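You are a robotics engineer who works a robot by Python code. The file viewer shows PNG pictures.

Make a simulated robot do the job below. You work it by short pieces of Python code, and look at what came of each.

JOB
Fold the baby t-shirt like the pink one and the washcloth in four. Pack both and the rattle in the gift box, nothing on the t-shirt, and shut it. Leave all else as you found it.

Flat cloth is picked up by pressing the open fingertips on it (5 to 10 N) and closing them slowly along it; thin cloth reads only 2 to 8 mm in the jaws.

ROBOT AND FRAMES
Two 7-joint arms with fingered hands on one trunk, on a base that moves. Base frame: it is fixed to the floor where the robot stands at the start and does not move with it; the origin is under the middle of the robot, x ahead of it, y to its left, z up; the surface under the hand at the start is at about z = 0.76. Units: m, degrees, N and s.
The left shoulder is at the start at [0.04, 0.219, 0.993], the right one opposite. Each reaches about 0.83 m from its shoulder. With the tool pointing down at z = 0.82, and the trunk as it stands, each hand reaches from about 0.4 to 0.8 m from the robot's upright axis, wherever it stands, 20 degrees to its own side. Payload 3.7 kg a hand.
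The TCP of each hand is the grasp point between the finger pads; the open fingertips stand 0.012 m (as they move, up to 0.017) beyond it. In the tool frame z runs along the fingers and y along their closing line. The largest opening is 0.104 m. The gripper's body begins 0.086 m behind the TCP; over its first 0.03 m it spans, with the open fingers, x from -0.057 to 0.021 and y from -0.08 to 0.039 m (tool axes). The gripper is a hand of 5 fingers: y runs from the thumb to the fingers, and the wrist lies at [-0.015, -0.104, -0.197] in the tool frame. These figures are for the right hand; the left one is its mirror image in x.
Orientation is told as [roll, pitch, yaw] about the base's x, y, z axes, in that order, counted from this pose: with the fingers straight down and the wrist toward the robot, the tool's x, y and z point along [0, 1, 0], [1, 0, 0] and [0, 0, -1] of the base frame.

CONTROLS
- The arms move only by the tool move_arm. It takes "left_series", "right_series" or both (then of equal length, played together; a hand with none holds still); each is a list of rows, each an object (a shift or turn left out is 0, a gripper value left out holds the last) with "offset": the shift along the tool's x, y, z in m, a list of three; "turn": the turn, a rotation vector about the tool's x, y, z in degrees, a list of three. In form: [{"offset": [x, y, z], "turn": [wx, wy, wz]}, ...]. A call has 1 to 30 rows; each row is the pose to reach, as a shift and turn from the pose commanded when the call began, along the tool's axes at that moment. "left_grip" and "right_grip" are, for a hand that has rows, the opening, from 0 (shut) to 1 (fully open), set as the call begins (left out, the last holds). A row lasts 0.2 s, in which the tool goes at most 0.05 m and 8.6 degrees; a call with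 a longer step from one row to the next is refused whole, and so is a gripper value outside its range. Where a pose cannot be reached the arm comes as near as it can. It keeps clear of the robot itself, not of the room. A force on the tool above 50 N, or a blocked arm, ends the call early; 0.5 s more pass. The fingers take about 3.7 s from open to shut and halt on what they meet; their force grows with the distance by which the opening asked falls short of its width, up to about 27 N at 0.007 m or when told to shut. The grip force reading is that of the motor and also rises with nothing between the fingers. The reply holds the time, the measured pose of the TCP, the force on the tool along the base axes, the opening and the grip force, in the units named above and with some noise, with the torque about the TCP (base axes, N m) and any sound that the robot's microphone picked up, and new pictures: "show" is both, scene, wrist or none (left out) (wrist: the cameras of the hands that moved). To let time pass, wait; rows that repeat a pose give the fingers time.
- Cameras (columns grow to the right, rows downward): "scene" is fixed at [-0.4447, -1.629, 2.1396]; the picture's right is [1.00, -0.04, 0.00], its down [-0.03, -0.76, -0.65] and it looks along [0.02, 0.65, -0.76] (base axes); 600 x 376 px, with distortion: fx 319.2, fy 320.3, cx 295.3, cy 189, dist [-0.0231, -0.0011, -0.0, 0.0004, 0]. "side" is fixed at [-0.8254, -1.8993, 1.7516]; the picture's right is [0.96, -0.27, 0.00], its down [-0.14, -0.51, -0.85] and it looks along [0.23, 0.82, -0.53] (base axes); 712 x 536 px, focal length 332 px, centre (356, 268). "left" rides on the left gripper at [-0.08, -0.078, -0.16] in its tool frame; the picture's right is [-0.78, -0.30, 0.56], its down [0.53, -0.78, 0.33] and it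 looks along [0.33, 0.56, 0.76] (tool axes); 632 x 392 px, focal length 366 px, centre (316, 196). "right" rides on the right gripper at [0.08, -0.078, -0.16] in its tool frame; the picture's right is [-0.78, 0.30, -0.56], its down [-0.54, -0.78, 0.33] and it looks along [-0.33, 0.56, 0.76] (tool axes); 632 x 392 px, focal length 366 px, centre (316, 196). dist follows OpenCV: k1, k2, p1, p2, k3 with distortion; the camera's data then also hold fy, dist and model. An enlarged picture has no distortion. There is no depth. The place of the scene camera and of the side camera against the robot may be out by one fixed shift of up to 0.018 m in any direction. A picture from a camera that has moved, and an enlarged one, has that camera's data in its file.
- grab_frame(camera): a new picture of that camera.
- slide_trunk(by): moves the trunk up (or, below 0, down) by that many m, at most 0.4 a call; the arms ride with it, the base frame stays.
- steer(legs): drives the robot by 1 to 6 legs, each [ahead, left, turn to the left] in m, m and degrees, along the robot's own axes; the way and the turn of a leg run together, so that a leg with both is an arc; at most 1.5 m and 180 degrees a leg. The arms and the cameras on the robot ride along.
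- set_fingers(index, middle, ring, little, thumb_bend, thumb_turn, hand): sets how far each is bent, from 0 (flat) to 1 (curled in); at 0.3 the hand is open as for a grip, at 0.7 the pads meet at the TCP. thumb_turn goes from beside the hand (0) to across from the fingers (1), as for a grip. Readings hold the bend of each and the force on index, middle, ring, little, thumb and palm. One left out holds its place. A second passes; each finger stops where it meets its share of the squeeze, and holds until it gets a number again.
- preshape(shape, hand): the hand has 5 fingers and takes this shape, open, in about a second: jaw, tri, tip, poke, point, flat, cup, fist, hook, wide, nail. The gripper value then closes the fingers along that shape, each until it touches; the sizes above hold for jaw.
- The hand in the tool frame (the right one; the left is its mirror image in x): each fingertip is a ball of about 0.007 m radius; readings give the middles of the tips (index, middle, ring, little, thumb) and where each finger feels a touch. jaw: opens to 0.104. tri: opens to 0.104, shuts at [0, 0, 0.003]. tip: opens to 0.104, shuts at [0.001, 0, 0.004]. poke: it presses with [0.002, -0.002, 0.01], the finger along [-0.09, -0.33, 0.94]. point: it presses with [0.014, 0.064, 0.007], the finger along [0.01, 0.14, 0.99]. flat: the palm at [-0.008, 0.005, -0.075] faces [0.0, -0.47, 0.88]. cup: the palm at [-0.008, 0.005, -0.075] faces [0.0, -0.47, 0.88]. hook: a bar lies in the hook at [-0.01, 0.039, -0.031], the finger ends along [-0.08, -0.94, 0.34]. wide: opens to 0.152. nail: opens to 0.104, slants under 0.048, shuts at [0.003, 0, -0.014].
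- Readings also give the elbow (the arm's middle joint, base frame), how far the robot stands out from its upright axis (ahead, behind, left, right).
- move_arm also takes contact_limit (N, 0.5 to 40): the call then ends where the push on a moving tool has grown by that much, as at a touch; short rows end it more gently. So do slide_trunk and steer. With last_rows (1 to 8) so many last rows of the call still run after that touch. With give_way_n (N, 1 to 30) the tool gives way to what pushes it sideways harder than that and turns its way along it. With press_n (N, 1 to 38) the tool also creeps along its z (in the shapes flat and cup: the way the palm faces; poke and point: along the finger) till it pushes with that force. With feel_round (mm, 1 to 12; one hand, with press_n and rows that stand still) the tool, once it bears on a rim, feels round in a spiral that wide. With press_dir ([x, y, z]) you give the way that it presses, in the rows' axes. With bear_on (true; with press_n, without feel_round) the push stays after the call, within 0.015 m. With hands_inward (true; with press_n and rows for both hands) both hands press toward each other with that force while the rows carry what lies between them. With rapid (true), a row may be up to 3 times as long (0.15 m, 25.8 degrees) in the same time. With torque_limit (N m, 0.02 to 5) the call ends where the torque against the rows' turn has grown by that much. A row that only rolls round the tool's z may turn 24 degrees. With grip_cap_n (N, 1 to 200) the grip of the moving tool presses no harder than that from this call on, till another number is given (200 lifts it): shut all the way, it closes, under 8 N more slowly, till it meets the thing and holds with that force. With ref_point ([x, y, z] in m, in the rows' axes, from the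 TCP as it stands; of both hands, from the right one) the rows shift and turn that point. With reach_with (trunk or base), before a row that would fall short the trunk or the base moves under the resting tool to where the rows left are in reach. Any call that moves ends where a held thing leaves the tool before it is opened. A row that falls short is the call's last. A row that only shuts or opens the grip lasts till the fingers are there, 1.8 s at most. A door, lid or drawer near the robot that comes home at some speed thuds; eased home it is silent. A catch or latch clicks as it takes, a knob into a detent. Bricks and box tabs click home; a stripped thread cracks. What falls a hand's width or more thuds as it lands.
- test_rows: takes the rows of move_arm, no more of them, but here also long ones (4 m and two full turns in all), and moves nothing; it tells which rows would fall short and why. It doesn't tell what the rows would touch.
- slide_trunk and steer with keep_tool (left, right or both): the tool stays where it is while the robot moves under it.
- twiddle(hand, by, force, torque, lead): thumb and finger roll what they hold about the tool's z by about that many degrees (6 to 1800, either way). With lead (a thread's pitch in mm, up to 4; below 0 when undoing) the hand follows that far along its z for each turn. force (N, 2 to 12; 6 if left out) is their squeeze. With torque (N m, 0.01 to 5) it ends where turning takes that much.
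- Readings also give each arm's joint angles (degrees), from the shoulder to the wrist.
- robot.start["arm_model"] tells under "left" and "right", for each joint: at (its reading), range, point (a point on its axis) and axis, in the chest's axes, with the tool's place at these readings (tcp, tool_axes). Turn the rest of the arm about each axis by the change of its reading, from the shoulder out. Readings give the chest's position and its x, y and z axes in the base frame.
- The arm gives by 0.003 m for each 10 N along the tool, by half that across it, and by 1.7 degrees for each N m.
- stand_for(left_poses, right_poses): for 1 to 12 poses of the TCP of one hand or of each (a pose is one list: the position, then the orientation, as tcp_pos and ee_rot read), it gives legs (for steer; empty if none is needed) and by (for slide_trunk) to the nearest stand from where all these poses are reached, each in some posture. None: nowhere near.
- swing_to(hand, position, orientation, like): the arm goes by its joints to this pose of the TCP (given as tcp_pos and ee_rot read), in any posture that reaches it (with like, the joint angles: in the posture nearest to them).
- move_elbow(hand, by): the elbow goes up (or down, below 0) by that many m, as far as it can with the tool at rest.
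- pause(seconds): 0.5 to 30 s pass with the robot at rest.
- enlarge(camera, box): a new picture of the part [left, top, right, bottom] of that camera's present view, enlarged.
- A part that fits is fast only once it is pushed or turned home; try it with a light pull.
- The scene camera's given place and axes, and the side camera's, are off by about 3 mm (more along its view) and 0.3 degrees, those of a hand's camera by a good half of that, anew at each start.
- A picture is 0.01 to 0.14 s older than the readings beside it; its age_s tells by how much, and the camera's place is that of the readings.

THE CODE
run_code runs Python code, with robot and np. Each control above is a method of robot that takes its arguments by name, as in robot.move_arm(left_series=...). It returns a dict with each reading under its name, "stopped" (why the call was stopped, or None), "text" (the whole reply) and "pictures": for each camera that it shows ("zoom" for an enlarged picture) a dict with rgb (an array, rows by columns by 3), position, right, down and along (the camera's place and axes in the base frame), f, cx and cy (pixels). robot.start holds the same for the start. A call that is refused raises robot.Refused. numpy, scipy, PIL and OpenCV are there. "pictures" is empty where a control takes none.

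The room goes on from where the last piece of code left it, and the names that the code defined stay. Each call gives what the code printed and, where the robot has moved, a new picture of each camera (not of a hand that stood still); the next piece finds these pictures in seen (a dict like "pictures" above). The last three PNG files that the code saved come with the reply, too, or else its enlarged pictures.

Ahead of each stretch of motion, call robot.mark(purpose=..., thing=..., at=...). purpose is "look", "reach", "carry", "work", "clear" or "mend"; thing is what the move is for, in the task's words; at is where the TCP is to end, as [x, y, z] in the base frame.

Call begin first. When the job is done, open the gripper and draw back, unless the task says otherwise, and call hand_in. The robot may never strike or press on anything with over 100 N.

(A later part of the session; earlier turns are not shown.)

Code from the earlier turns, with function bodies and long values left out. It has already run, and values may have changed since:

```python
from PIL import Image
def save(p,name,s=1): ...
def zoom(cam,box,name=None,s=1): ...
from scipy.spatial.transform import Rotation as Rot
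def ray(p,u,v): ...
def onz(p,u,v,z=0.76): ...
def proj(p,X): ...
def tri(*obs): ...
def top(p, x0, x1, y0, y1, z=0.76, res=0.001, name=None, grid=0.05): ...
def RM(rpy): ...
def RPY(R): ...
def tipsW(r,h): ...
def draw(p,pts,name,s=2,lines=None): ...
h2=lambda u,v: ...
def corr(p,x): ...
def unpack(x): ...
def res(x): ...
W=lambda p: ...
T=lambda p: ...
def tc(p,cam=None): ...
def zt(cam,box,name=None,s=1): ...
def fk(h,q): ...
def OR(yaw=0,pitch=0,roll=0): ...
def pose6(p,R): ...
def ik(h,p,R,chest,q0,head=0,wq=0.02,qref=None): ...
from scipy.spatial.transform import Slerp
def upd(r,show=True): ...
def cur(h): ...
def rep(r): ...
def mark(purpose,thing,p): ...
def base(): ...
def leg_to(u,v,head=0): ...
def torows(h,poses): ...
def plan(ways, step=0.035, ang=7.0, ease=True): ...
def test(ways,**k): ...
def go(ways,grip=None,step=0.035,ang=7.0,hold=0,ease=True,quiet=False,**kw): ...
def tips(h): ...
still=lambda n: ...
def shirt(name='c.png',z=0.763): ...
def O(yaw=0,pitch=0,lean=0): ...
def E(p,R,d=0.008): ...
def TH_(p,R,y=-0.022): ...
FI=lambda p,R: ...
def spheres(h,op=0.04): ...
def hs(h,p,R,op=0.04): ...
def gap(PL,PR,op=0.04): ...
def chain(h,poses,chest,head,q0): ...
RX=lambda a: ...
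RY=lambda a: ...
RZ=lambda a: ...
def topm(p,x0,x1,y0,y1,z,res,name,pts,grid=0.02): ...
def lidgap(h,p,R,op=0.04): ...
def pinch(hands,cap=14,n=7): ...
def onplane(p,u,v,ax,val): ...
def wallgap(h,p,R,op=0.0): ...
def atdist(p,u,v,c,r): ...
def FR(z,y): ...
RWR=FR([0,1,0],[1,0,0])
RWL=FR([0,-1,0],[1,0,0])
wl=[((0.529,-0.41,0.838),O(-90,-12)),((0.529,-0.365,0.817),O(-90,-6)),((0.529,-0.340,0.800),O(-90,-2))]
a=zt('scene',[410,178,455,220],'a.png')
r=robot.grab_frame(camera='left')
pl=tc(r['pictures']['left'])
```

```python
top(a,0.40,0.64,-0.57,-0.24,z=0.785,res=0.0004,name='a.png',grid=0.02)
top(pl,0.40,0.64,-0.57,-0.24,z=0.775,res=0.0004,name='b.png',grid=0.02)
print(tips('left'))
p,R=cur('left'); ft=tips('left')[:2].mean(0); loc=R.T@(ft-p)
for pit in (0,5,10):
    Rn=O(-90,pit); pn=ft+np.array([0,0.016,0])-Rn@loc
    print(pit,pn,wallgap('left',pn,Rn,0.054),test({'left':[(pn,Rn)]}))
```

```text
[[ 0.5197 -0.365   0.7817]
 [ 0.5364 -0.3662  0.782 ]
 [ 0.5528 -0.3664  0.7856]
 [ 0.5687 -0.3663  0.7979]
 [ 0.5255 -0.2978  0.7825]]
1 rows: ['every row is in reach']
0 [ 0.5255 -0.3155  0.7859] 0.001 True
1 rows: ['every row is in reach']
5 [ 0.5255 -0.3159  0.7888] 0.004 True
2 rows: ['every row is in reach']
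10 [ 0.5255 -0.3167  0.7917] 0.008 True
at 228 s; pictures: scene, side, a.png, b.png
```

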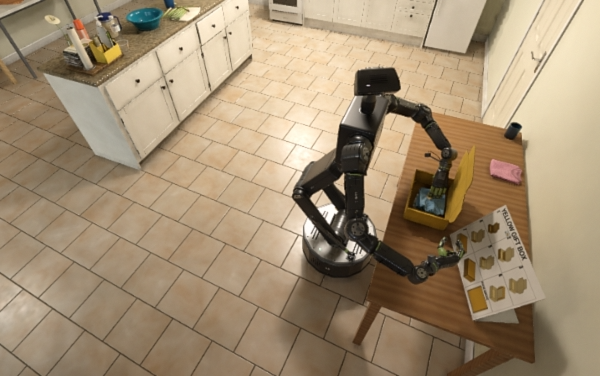

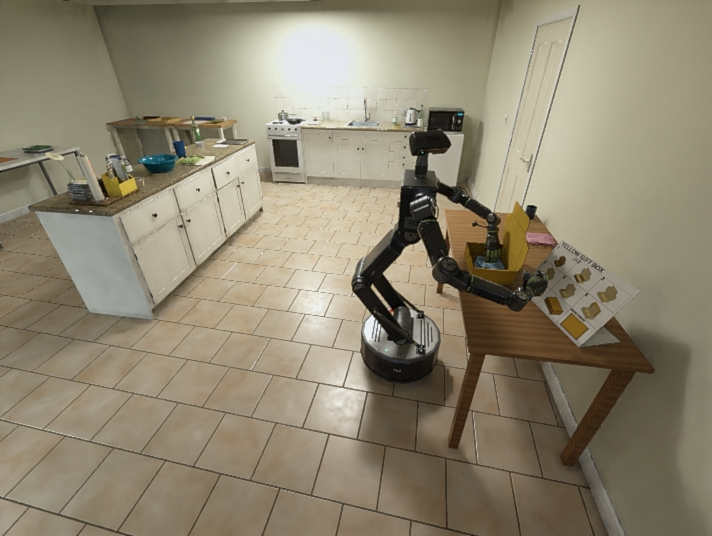

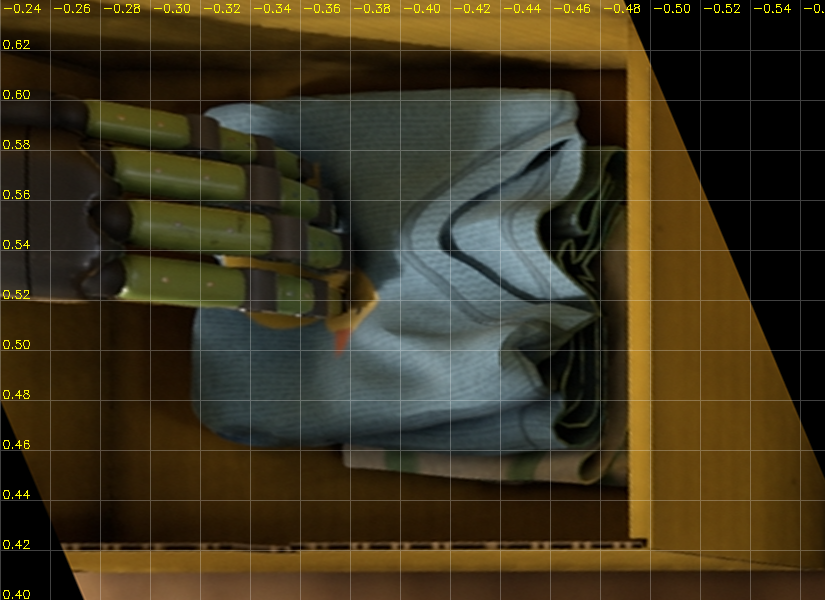

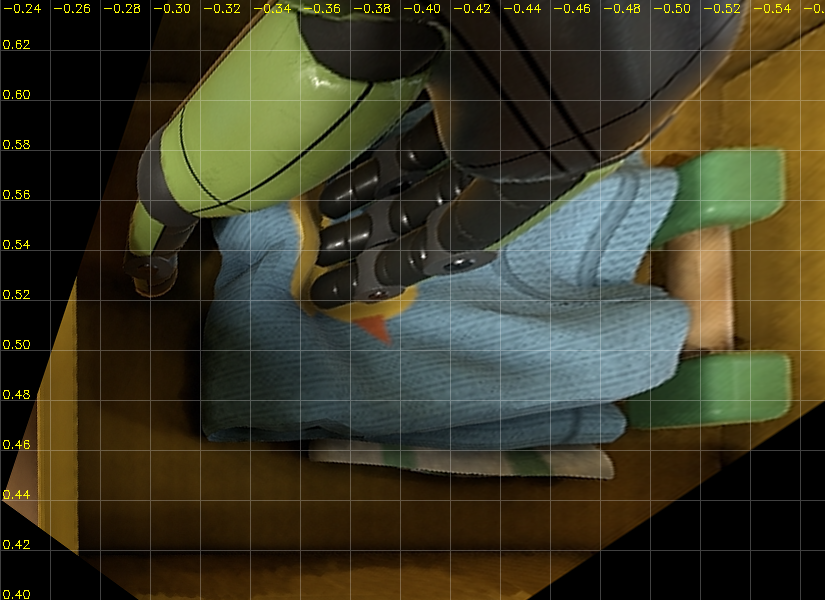

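```python
Rn=O(-90,8); pn=ft+np.array([0,0.015,-0.0005])-Rn@loc
print(pn,wallgap('left',pn,Rn,0.043))
mark('work','baby t-shirt',pn)
r=go({'left':[(pn,Rn)]},grip=0.4,step=0.005,ang=3)
mark('clear','baby t-shirt',(0.522,-0.335,0.835))
r=go({'left':[(pn+np.array([0,-0.002,0.025]),Rn),((0.522,-0.335,0.835),O(-90,2))]},step=0.015)
a=zt('scene',[410,178,455,220],'a.png')
b=zt('side',[455,225,535,295],'b.png')
r=robot.grab_frame(camera='left'); pl=tc(r['pictures']['left']); Image.fromarray(pl['rgb']).resize((1264,784)).save('c.png')
```

```text
[ 0.5255 -0.3174  0.7901] 0.013
t 228.8 stopped: None
  left [ 0.5261 -0.3154  0.7884] rpy [  0.1   8.  -89.9] F [ 0.6 -0.5  0.2] open 0.0431 gf 0.0 ff [0.0, 0.1, 0.1, 0.0, 0.1, 0.1] 
     q [ 61.  38. -82.  90.  87. -58. -45.] elb [ 0.352 -0.022  1.061]
  right [ 0.6058 -0.7639  0.9736] rpy [89.9  0.   0.1] F [-0.6  0.2  0.3] open 0.0366 gf 0.0 ff [0.0, 0.1, 0.1, 0.0, 0.0, 0.1] 
     q [ 30.  58. -36.  62. 164. -62. -16.] elb [ 0.223 -0.901  1.041]
  > left joints allow a turn about the tool's z of: [140.0, -130.0]
t 230.4 stopped: None
  left [ 0.5216 -0.3382  0.8352] rpy [ -0.4   2.4 -90. ] F [-0.2 -0.4  0.3] open 0.0419 gf 0.1 ff [0.0, 0.1, 0.1, 0.0, 0.0, 0.0] 
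     q [ 62.  40. -78.  95.  92. -58. -43.] elb [ 0.352 -0.013  1.069]
  right [ 0.6057 -0.764   0.9736] rpy [89.9  0.   0.1] F [-0.4  0.4  0.4] open 0.0366 gf 0.2 ff [0.1, 0.1, 0.1, 0.0, 0.0, 0.1] 
     q [ 30.  58. -36.  62. 164. -62. -16.] elb [ 0.223 -0.901  1.041]
  > left joints allow a turn about the tool's z of: [140.0, -180.0]
at 230 s; pictures: scene, left, side, a.png, b.png, c.png
```

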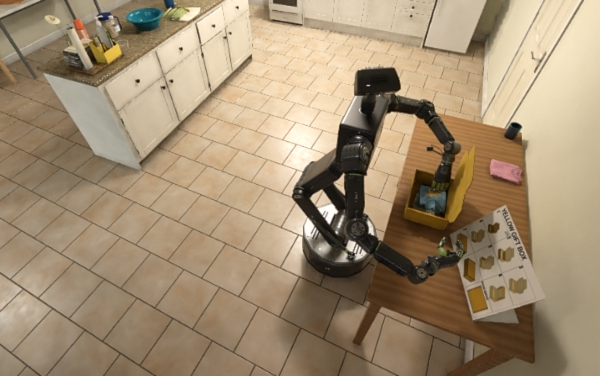

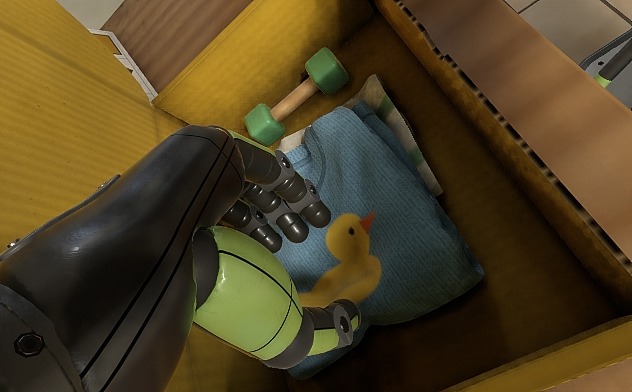

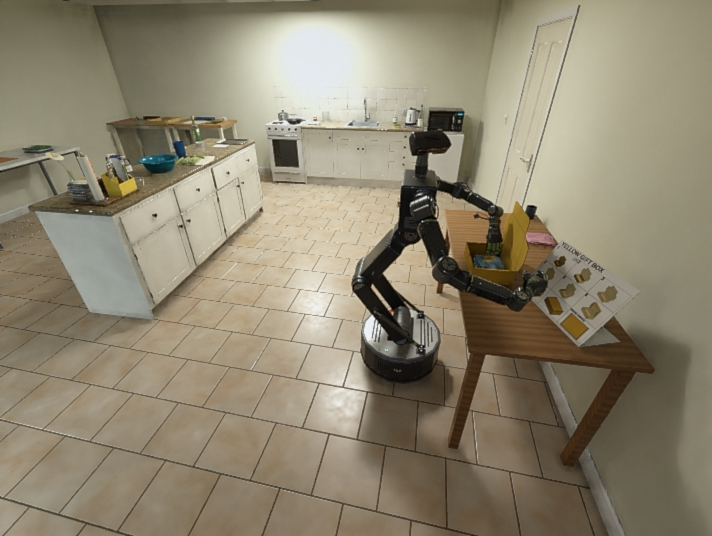

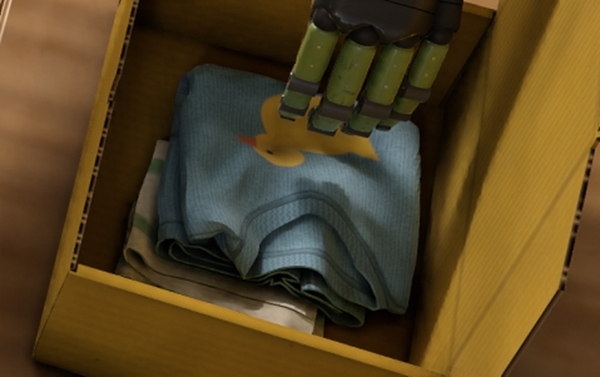

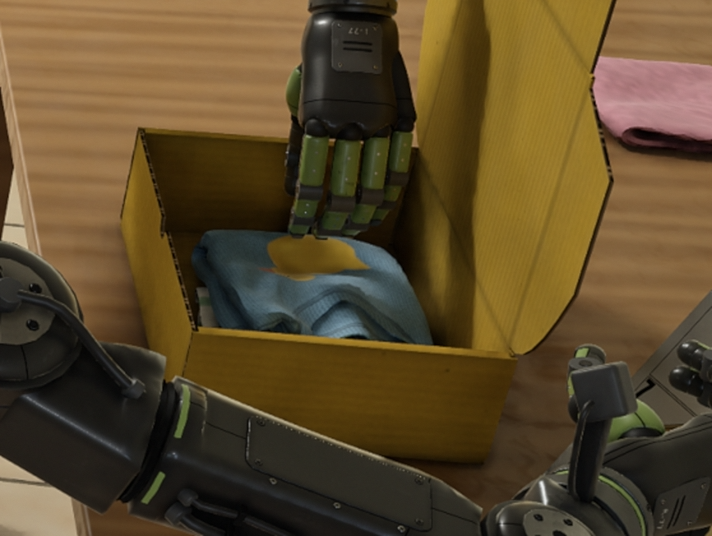

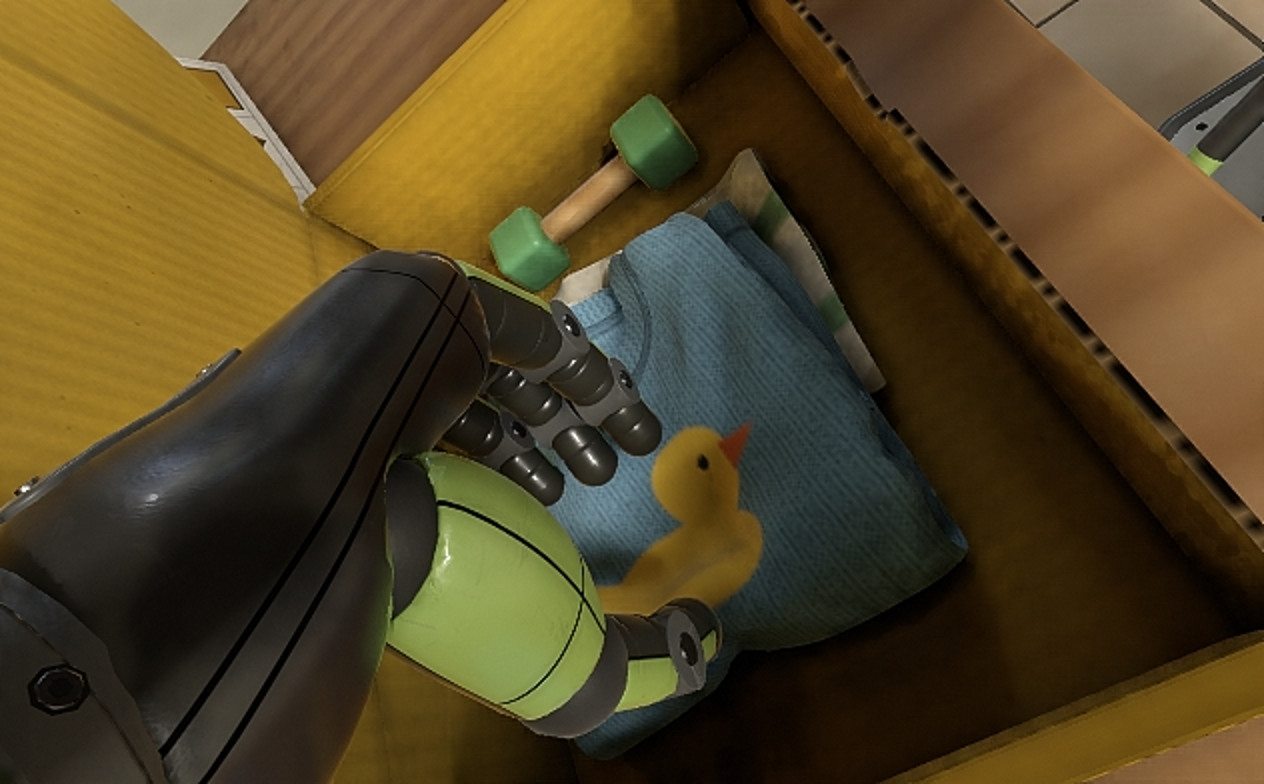

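```python
print('eye',tri((pl,*h2(702,462)),(a,269,153)))
print('beak',tri((pl,*h2(751,424)),(a,237,138)))
print('shoulder collar corner',tri((pl,*h2(622,250)),(a,245,279)))
print('near hem corner',tri((pl,*h2(724,202)),(a,160,240)))
top(a,0.40,0.64,-0.57,-0.24,z=0.785,res=0.0004,name='a.png',grid=0.02)
c=zt('scene',[418,192,448,216],'b.png')
d=zt('left',[260,40,500,340],'c.png')
```

```text
eye (array([ 0.5157, -0.3683,  0.7917]), [0.0005, 0.0005])
beak (array([ 0.4947, -0.3683,  0.7964]), [0.0011, 0.0011])
shoulder collar corner (array([ 0.5143, -0.4688,  0.7879]), [0.0028, 0.0028])
near hem corner (array([ 0.467 , -0.4569,  0.7868]), [0.0004, 0.0004])
at 230 s; pictures: a.png, b.png, c.png
```

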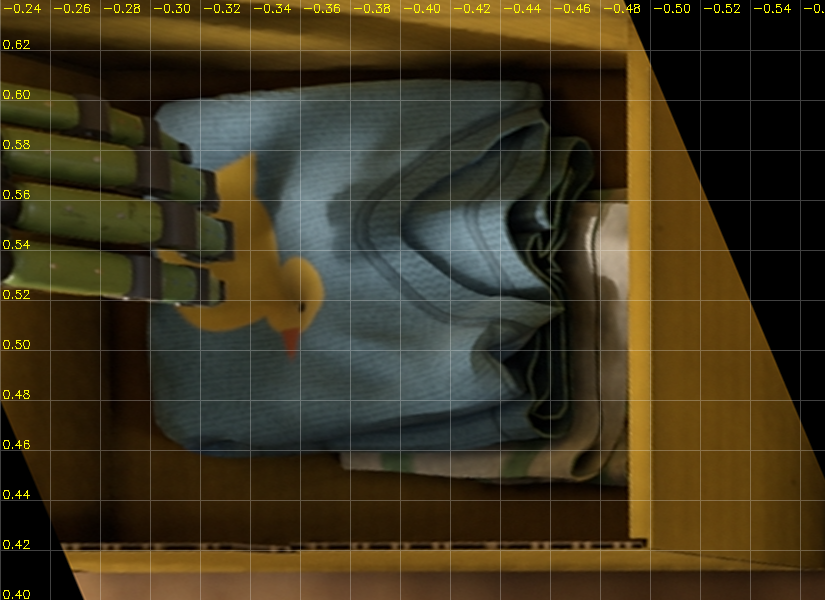

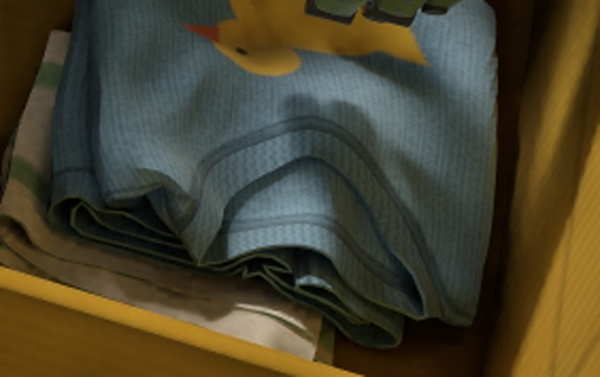

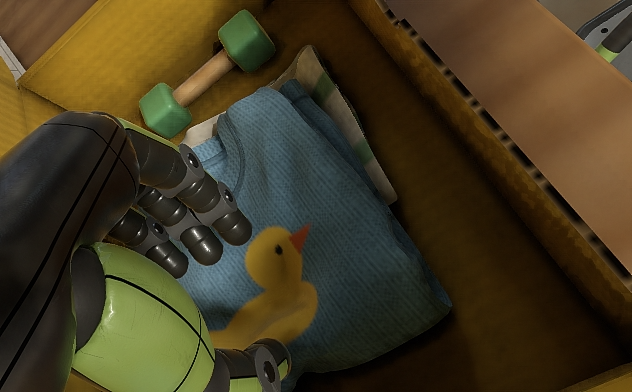

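```python
for uv in ((660,222),(680,212),(640,235)):
    print(tri((pl,*h2(*uv)),(c,155,187)))
print('corner',tri((pl,*h2(703,221)),(c,105,203)))
P1=np.array((0.520,-0.440,0.797))
wl=[((0.515,-0.40,0.85),O(-45,0)),((0.520,-0.437,0.835),O(-3,0)),(P1,O(0,0))]
for p,R in plan({'left':wl},0.02)['left']: print(p.round(3),wallgap('left',p,R,0.044),end='; ')
print(test({'left':wl},step=0.02))
```

```text
(array([ 0.4919, -0.4534,  0.8036]), [0.0033, 0.0033])
(array([ 0.4881, -0.453 ,  0.8024]), [0.0073, 0.0073])
(array([ 0.4962, -0.4531,  0.8043]), [0.0011, 0.0011])
corner (array([ 0.4799, -0.454 ,  0.7891]), [0.0026, 0.0026])
[ 0.521 -0.344  0.838] 0.028; [ 0.519 -0.355  0.841] 0.032; [ 0.518 -0.365  0.844] 0.03; [ 0.517 -0.374  0.847] 0.027; [ 0.516 -0.383  0.849] 0.026; [ 0.515 -0.391  0.85 ] 0.025; [ 0.515 -0.399  0.85 ] 0.025; [ 0.515 -0.406  0.85 ] 0.025; [ 0.516 -0.413  0.849] 0.025; [ 0.517 -0.42   0.847] 0.026; [ 0.518 -0.427  0.845] 0.028; [ 0.519 -0.432  0.841] 0.03; [ 0.52  -0.436  0.837] 0.034; [ 0.52  -0.438  0.829] 0.037; [ 0.52  -0.44   0.808] 0.038; [ 0.52  -0.44   0.797] 0.039; 16 rows: ['every row is in reach']
True
at 230 s; pictures: scene, side
```

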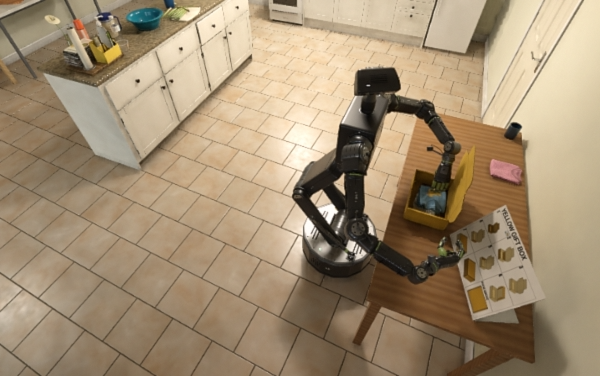

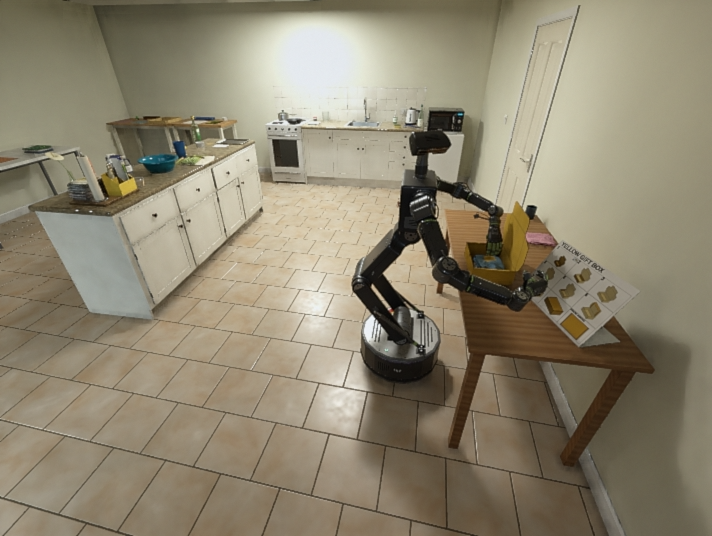

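```python
P1=np.array((0.519,-0.436,0.797))
mark('work','baby t-shirt',P1)
wl=[((0.515,-0.40,0.845),O(-45,0)),((0.519,-0.434,0.832),O(-3,0)),(P1,O(0,0))]
r=go({'left':wl},step=[0.02,0.02,0.01])
print(tips('left'))
a=zt('scene',[410,178,455,220],'a.png')
r=robot.grab_frame(camera='left'); pl=tc(r['pictures']['left']); Image.fromarray(pl['rgb']).resize((1264,784)).save('c.png')
```

```text
t 234.2 stopped: None
  left [ 0.5208 -0.4345  0.7957] rpy [-0.3  0.  -0.3] F [-0.1  0.2  0.4] open 0.0418 gf 0.1 ff [0.0, 0.0, 0.1, 0.0, 0.0, 0.1] 
     q [ 46.  16. -77. 104.  12. -89.  78.] elb [ 0.347 -0.131  0.971]
  right [ 0.6056 -0.7639  0.9737] rpy [89.9  0.   0.1] F [ 0.5  0.  -0.2] open 0.0366 gf 0.2 ff [0.0, 0.0, 0.0, 0.0, 0.0, 0.0] 
     q [ 30.  58. -36.  62. 164. -61. -16.] elb [ 0.223 -0.901  1.041]
  > left joints allow a turn about the tool's z of: [230.0, -40.0]
[[ 0.5488 -0.4416  0.7919]
 [ 0.5482 -0.4239  0.7918]
 [ 0.5487 -0.4064  0.7962]
 [ 0.5511 -0.3917  0.8074]
 [ 0.4919 -0.4338  0.7935]]
at 234 s; pictures: scene, left, side, a.png, c.png
```

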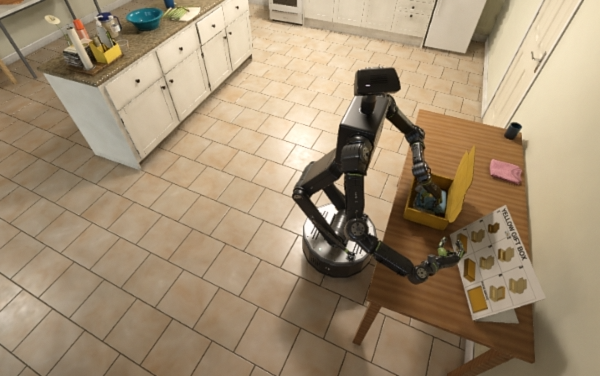

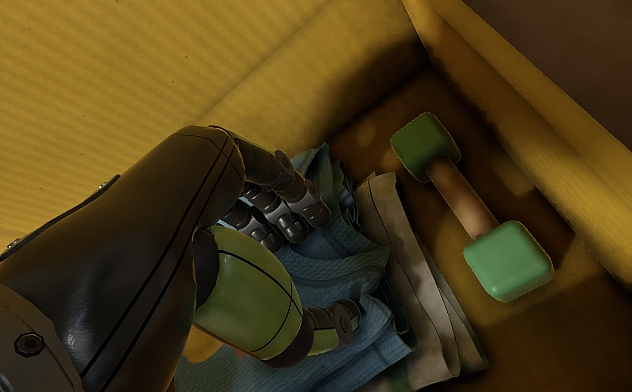

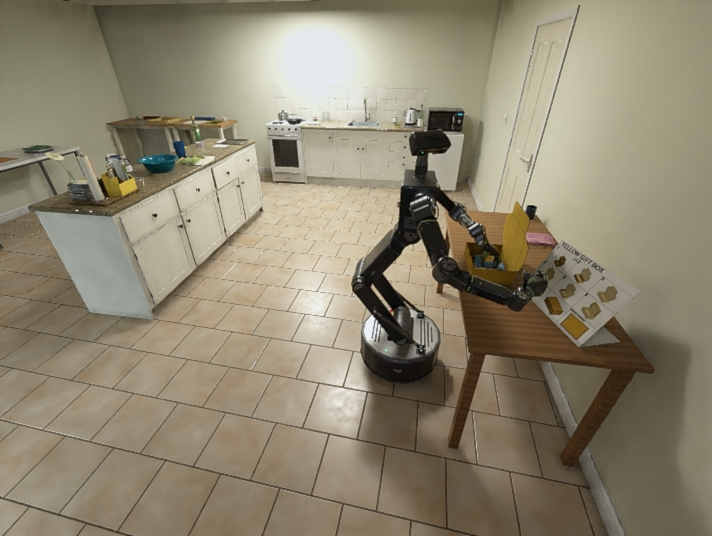

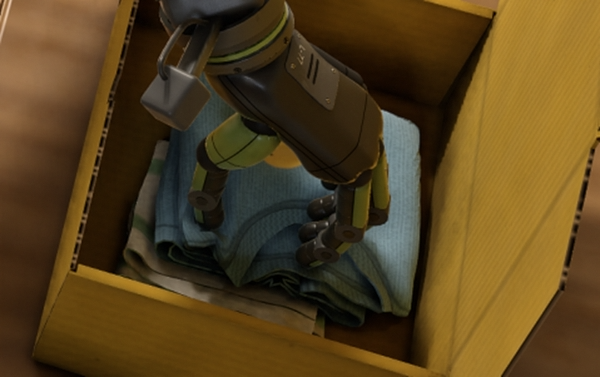

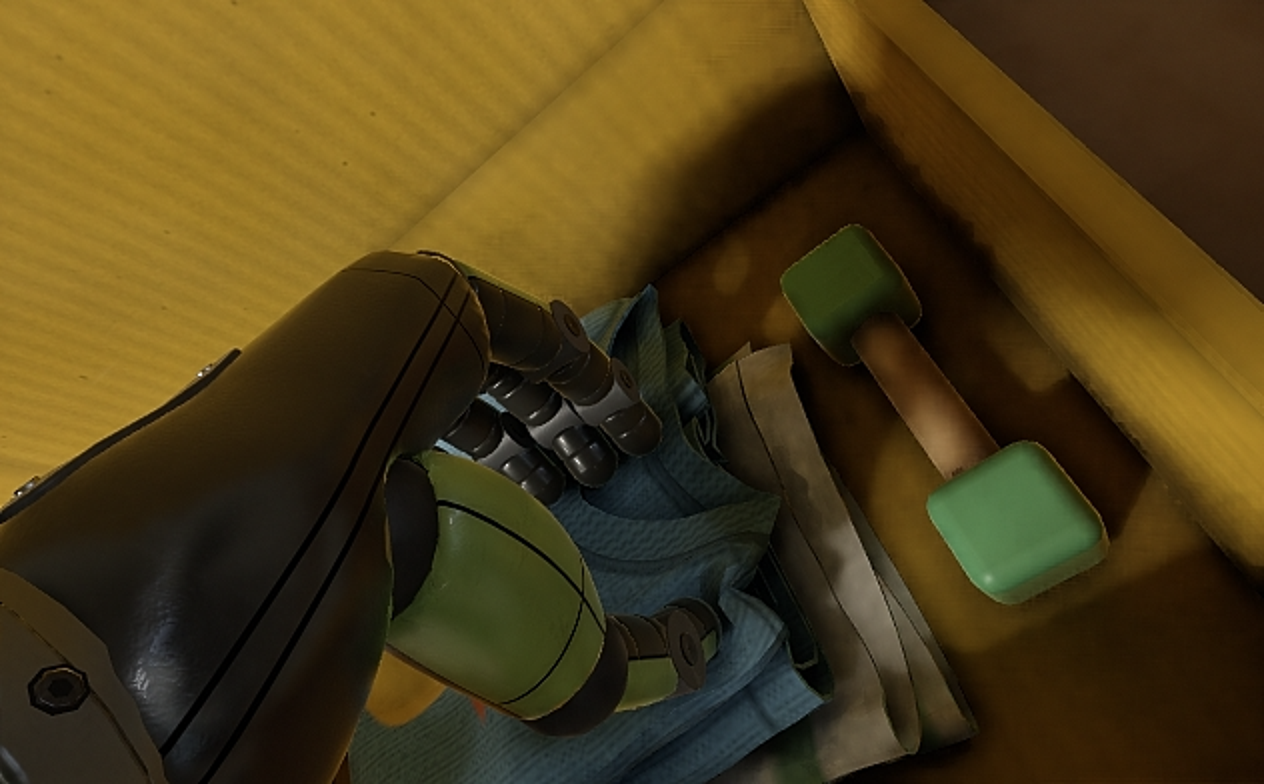

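```python
p,R=cur('left')
P2=p+np.array((-0.011,0,0))
mark('work','baby t-shirt',P2)
r=go({'left':[(P2,O(0,0))]},grip=0.62,step=0.003,hold=1,ease=False)
print(tips('left'))
mark('clear','baby t-shirt',(0.505,-0.42,0.86))
wl=[(P2+np.array((0,0,0.03)),O(0,-1)),((0.505,-0.415,0.865),O(-8,-6))]
if test({'left':wl},step=0.02): r=go({'left':wl},step=0.02)
a=zt('scene',[410,178,455,220],'a.png')
b=zt('side',[455,225,535,295],'b.png')
r=robot.grab_frame(camera='left'); pl=tc(r['pictures']['left']); Image.fromarray(pl['rgb']).resize((1264,784)).save('c.png')
```

```text
t 235.5 stopped: None
  left [ 0.5075 -0.4342  0.7969] rpy [-0.3  0.   0.1] F [0.1 1.2 0.1] open 0.0631 gf 0.1 ff [0.1, 0.0, 0.0, 0.0, 0.1, 0.1] 
     q [ 46.  17. -79. 106.  12. -91.  80.] elb [ 0.347 -0.129  0.97 ]
  right [ 0.6057 -0.7639  0.9737] rpy [89.9  0.   0.1] F [-0.3  1.1  0.6] open 0.0366 gf 0.0 ff [0.0, 0.1, 0.0, 0.0, 0.0, 0.1] 
     q [ 30.  58. -36.  62. 164. -61. -16.] elb [ 0.222 -0.901  1.037]
  > left joints allow a turn about the tool's z of: [230.0, -40.0]
[[ 0.5459 -0.4408  0.793 ]
 [ 0.546  -0.4235  0.7925]
 [ 0.5462 -0.4067  0.7968]
 [ 0.5495 -0.3912  0.8084]
 [ 0.4671 -0.4344  0.7934]]
5 rows: ['every row is in reach']
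t 236.9 stopped: None
  left [ 0.5058 -0.4161  0.8651] rpy [ 0.3 -6.  -7.8] F [-0.1  0.9 -0.1] open 0.0631 gf 0.0 ff [0.0, 0.0, 0.1, 0.0, 0.0, 0.0] 
     q [ 51.  23. -77. 119.  14. -93.  74.] elb [ 0.355 -0.097  0.998]
  right [ 0.6057 -0.7642  0.9734] rpy [89.9  0.   0.1] F [-0.5  0.1  0. ] open 0.0366 gf 0.1 ff [0.0, 0.0, 0.0, 0.1, 0.1, 0.0] 
     q [ 30.  58. -36.  62. 164. -62. -16.] elb [ 0.222 -0.901  1.037]
  > left joints allow a turn about the tool's z of: [240.0, -30.0]
at 237 s; pictures: scene, left, side, a.png, b.png, c.png
```

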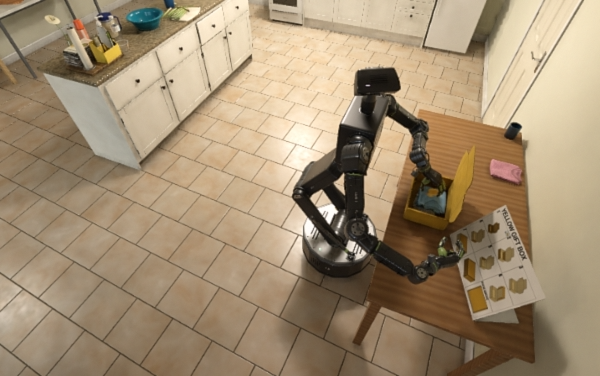

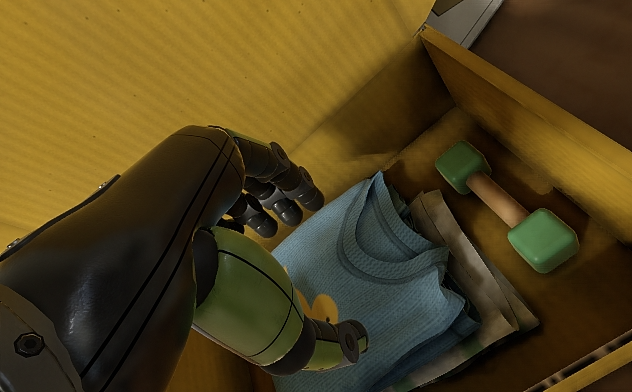

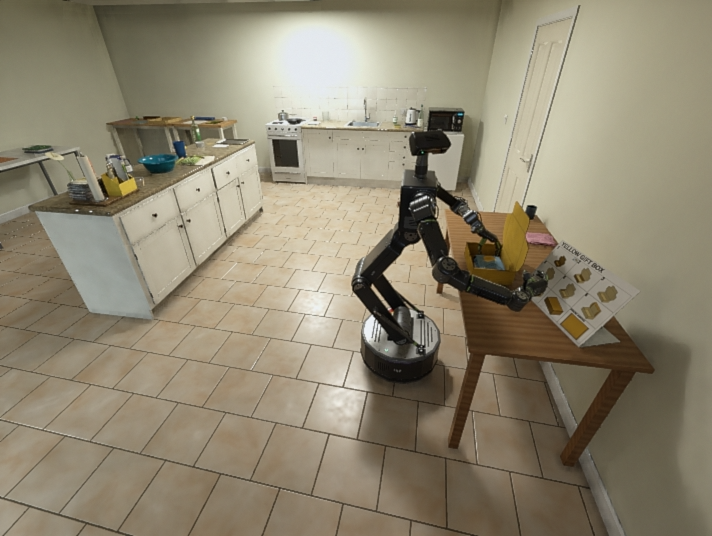

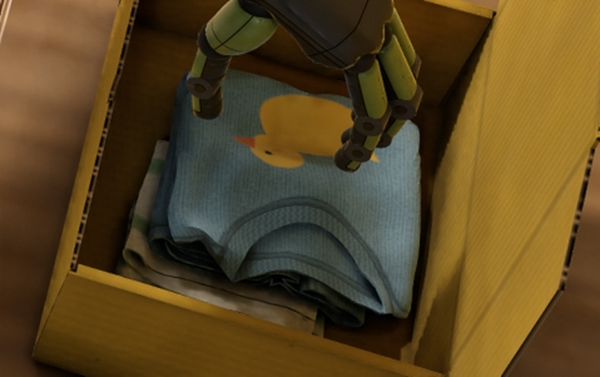

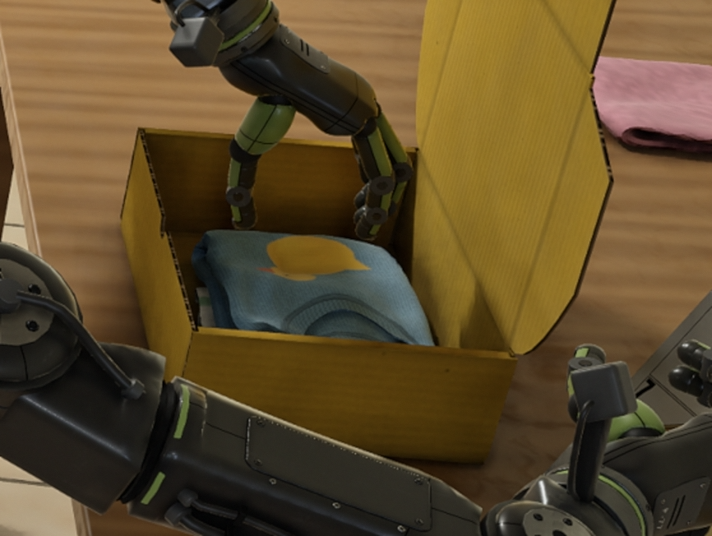

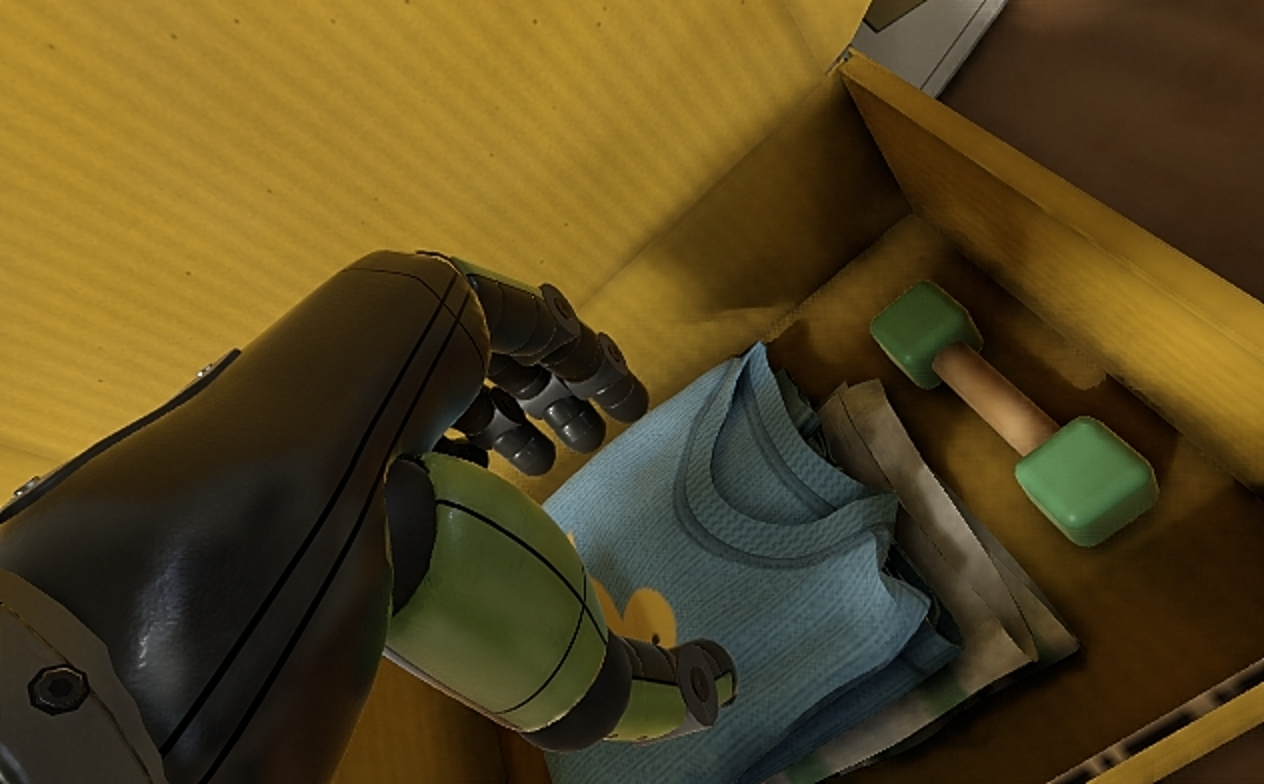

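```python
top(pl,0.40,0.64,-0.57,-0.38,z=0.765,res=0.0003,name='a.png',grid=0.02)
for uv in ((1157,512),(1150,455),(1090,418),(1018,468),(1078,520),(983,345),(965,305)):
    print(uv,onz(pl,*h2(*uv),0.766).round(3),onz(pl,*h2(*uv),0.789).round(3))
print('wall foot',onz(pl,*h2(1200,450),0.763),onz(pl,*h2(913,213),0.763))
b=zt('scene',[455,205,550,325],'b.png',2)
c=zt('side',[470,195,545,290],'c.png')
```

```text
(1157, 512) [ 0.469 -0.522  0.766] [ 0.463 -0.518  0.789]
(1150, 455) [ 0.483 -0.532  0.766] [ 0.476 -0.528  0.789]
(1090, 418) [ 0.503 -0.529  0.766] [ 0.493 -0.525  0.789]
(1018, 468) [ 0.503 -0.502  0.766] [ 0.494 -0.501  0.789]
(1078, 520) [ 0.479 -0.504  0.766] [ 0.472 -0.503  0.789]
(983, 345) [ 0.547 -0.523  0.766] [ 0.533 -0.519  0.789]
(965, 305) [ 0.565 -0.529  0.766] [ 0.55  -0.525  0.789]
wall foot [ 0.4776 -0.5428  0.763 ] [ 0.6186 -0.5431  0.763 ]
at 237 s; pictures: a.png, b.png, c.png
```

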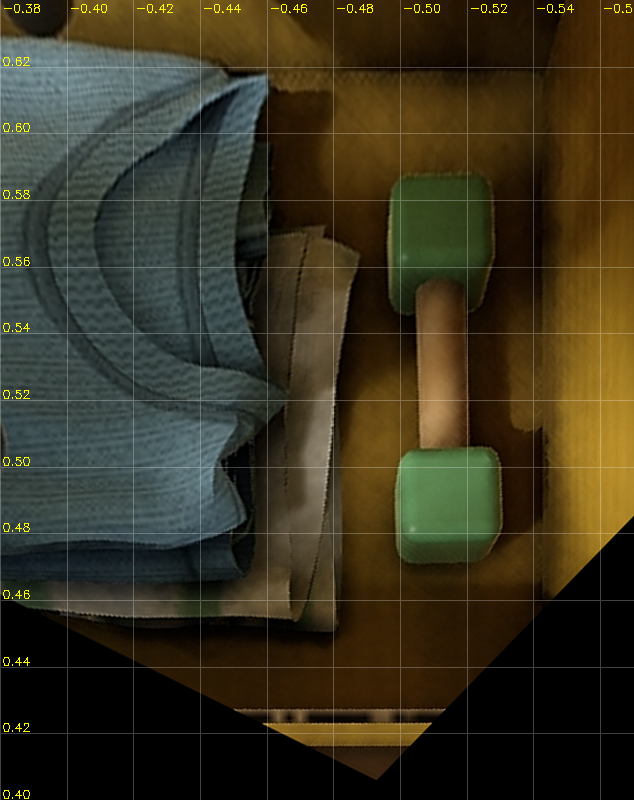

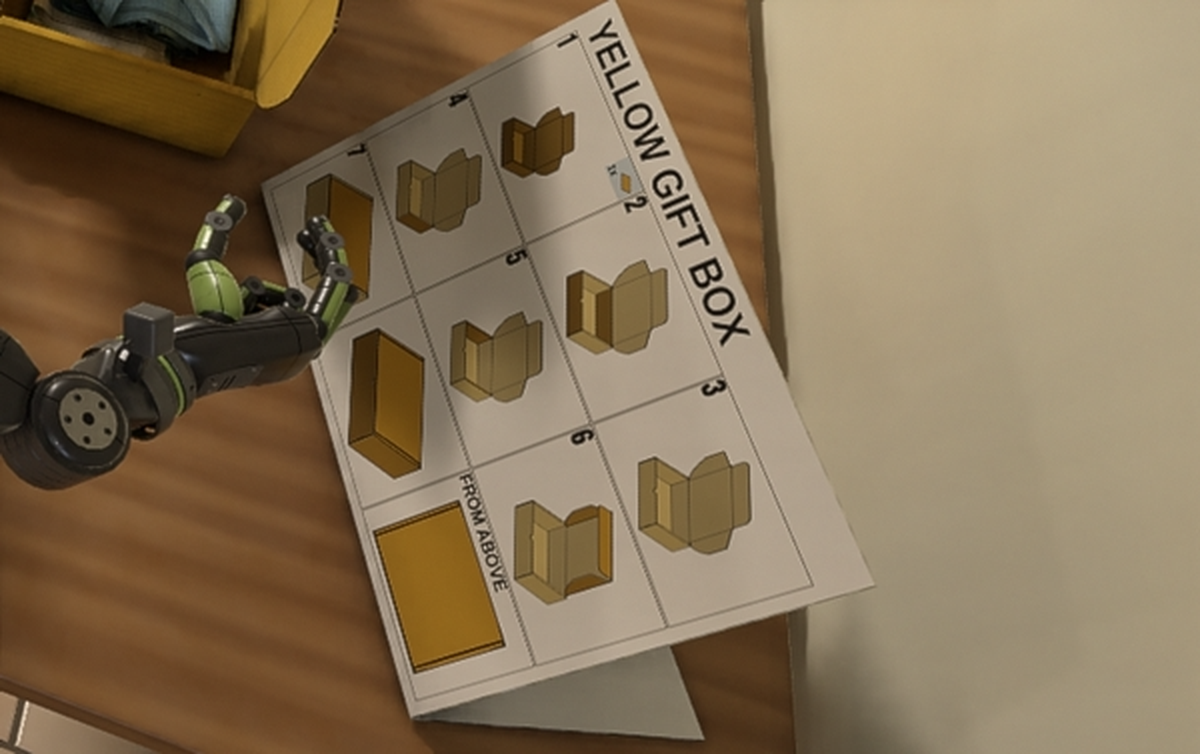

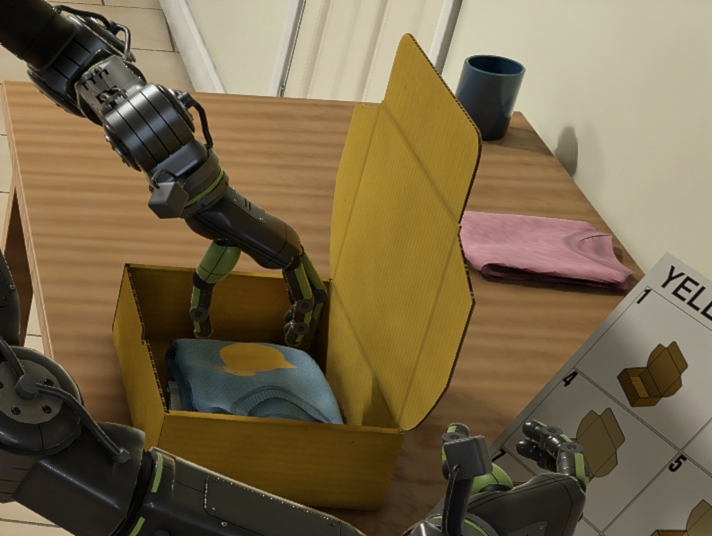

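```python
sc=zt('scene',[385,140,505,235],'a.png',2); sd=zt('side',[470,195,545,290],'b.png',2)
ZW=0.965; DW=0.060; UL=0.619; VR=-0.537; VL=-0.266
def wing(h,th,d=DW,z=ZW):
    s=-1 if h=='right' else 1; v0=VR if h=='right' else VL
    t=np.radians(th); return np.array((UL-d*np.sin(t),v0+s*d*np.cos(t),z))
def wR(h,ph): return RZ(-ph)@RWR if h=='right' else RZ(ph)@RWL
pl_,Rl_=cur('left')
sl=Slerp([0,1],Rot.from_matrix([Rl_,RWL]))
wl=[((0.515,-0.36,0.93),sl(0.3).as_matrix()),((0.55,-0.20,0.965),sl(0.8).as_matrix()),((0.612,-0.155,0.965),RWL),(wing('left',0),RWL)]
for p,R in plan({'left':wl},0.03)['left']:
    A,ra=hs('left',p,R,0.037)
    m=(A[:,1]-ra<-0.188)
    print(p.round(3),wallgap('left',p,R,0.037),(np.abs(A[m,0]-0.619)-ra[m]).min().round(3) if m.any() else None)
print(test({'left':wl},step=0.03))
for th in (0,30,45,55,60,65): print(th,gap((wing('left',th),wR('left',th)),(wing('right',th),wR('right',th)),0.01))
for th in (70,90,105,115): print(th,gap((wing('left',th),wR('left',55)),(wing('right',th),wR('right',55)),0.03))
```

```text
[ 0.507 -0.41   0.876] 9 0.056
[ 0.508 -0.398  0.896] 9 0.054
[ 0.511 -0.383  0.913] 9 0.051
[ 0.514 -0.367  0.926] 9 0.048
[ 0.517 -0.349  0.935] 9 0.044
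[ 0.52  -0.327  0.943] 9 0.041
[ 0.524 -0.301  0.95 ] 9 0.037
[ 0.529 -0.274  0.956] 9 0.033
[ 0.534 -0.248  0.961] 9 0.027
[ 0.541 -0.223  0.964] 9 0.022
[ 0.55  -0.201  0.965] 9 0.035
[ 0.571 -0.179  0.965] 9 0.014
[ 0.6   -0.16   0.965] 9 None
[ 0.614 -0.157  0.965] 9 None
[ 0.618 -0.186  0.965] 9 0.017
[ 0.619 -0.206  0.965] 9 0.016
16 rows: ['every row is in reach']
True
0 (np.float64(0.367), 0, 0)
30 (np.float64(0.34), 12, 12)
45 (np.float64(0.317), 12, 12)
55 (np.float64(0.279), 20, 20)
60 (np.float64(0.232), 20, 20)
65 (np.float64(0.184), 20, 20)
70 (np.float64(0.252), 20, 20)
90 (np.float64(0.211), 20, 20)
105 (np.float64(0.18), 20, 20)
115 (np.float64(0.16), 20, 20)
at 237 s; pictures: scene, side, a.png, b.png
```

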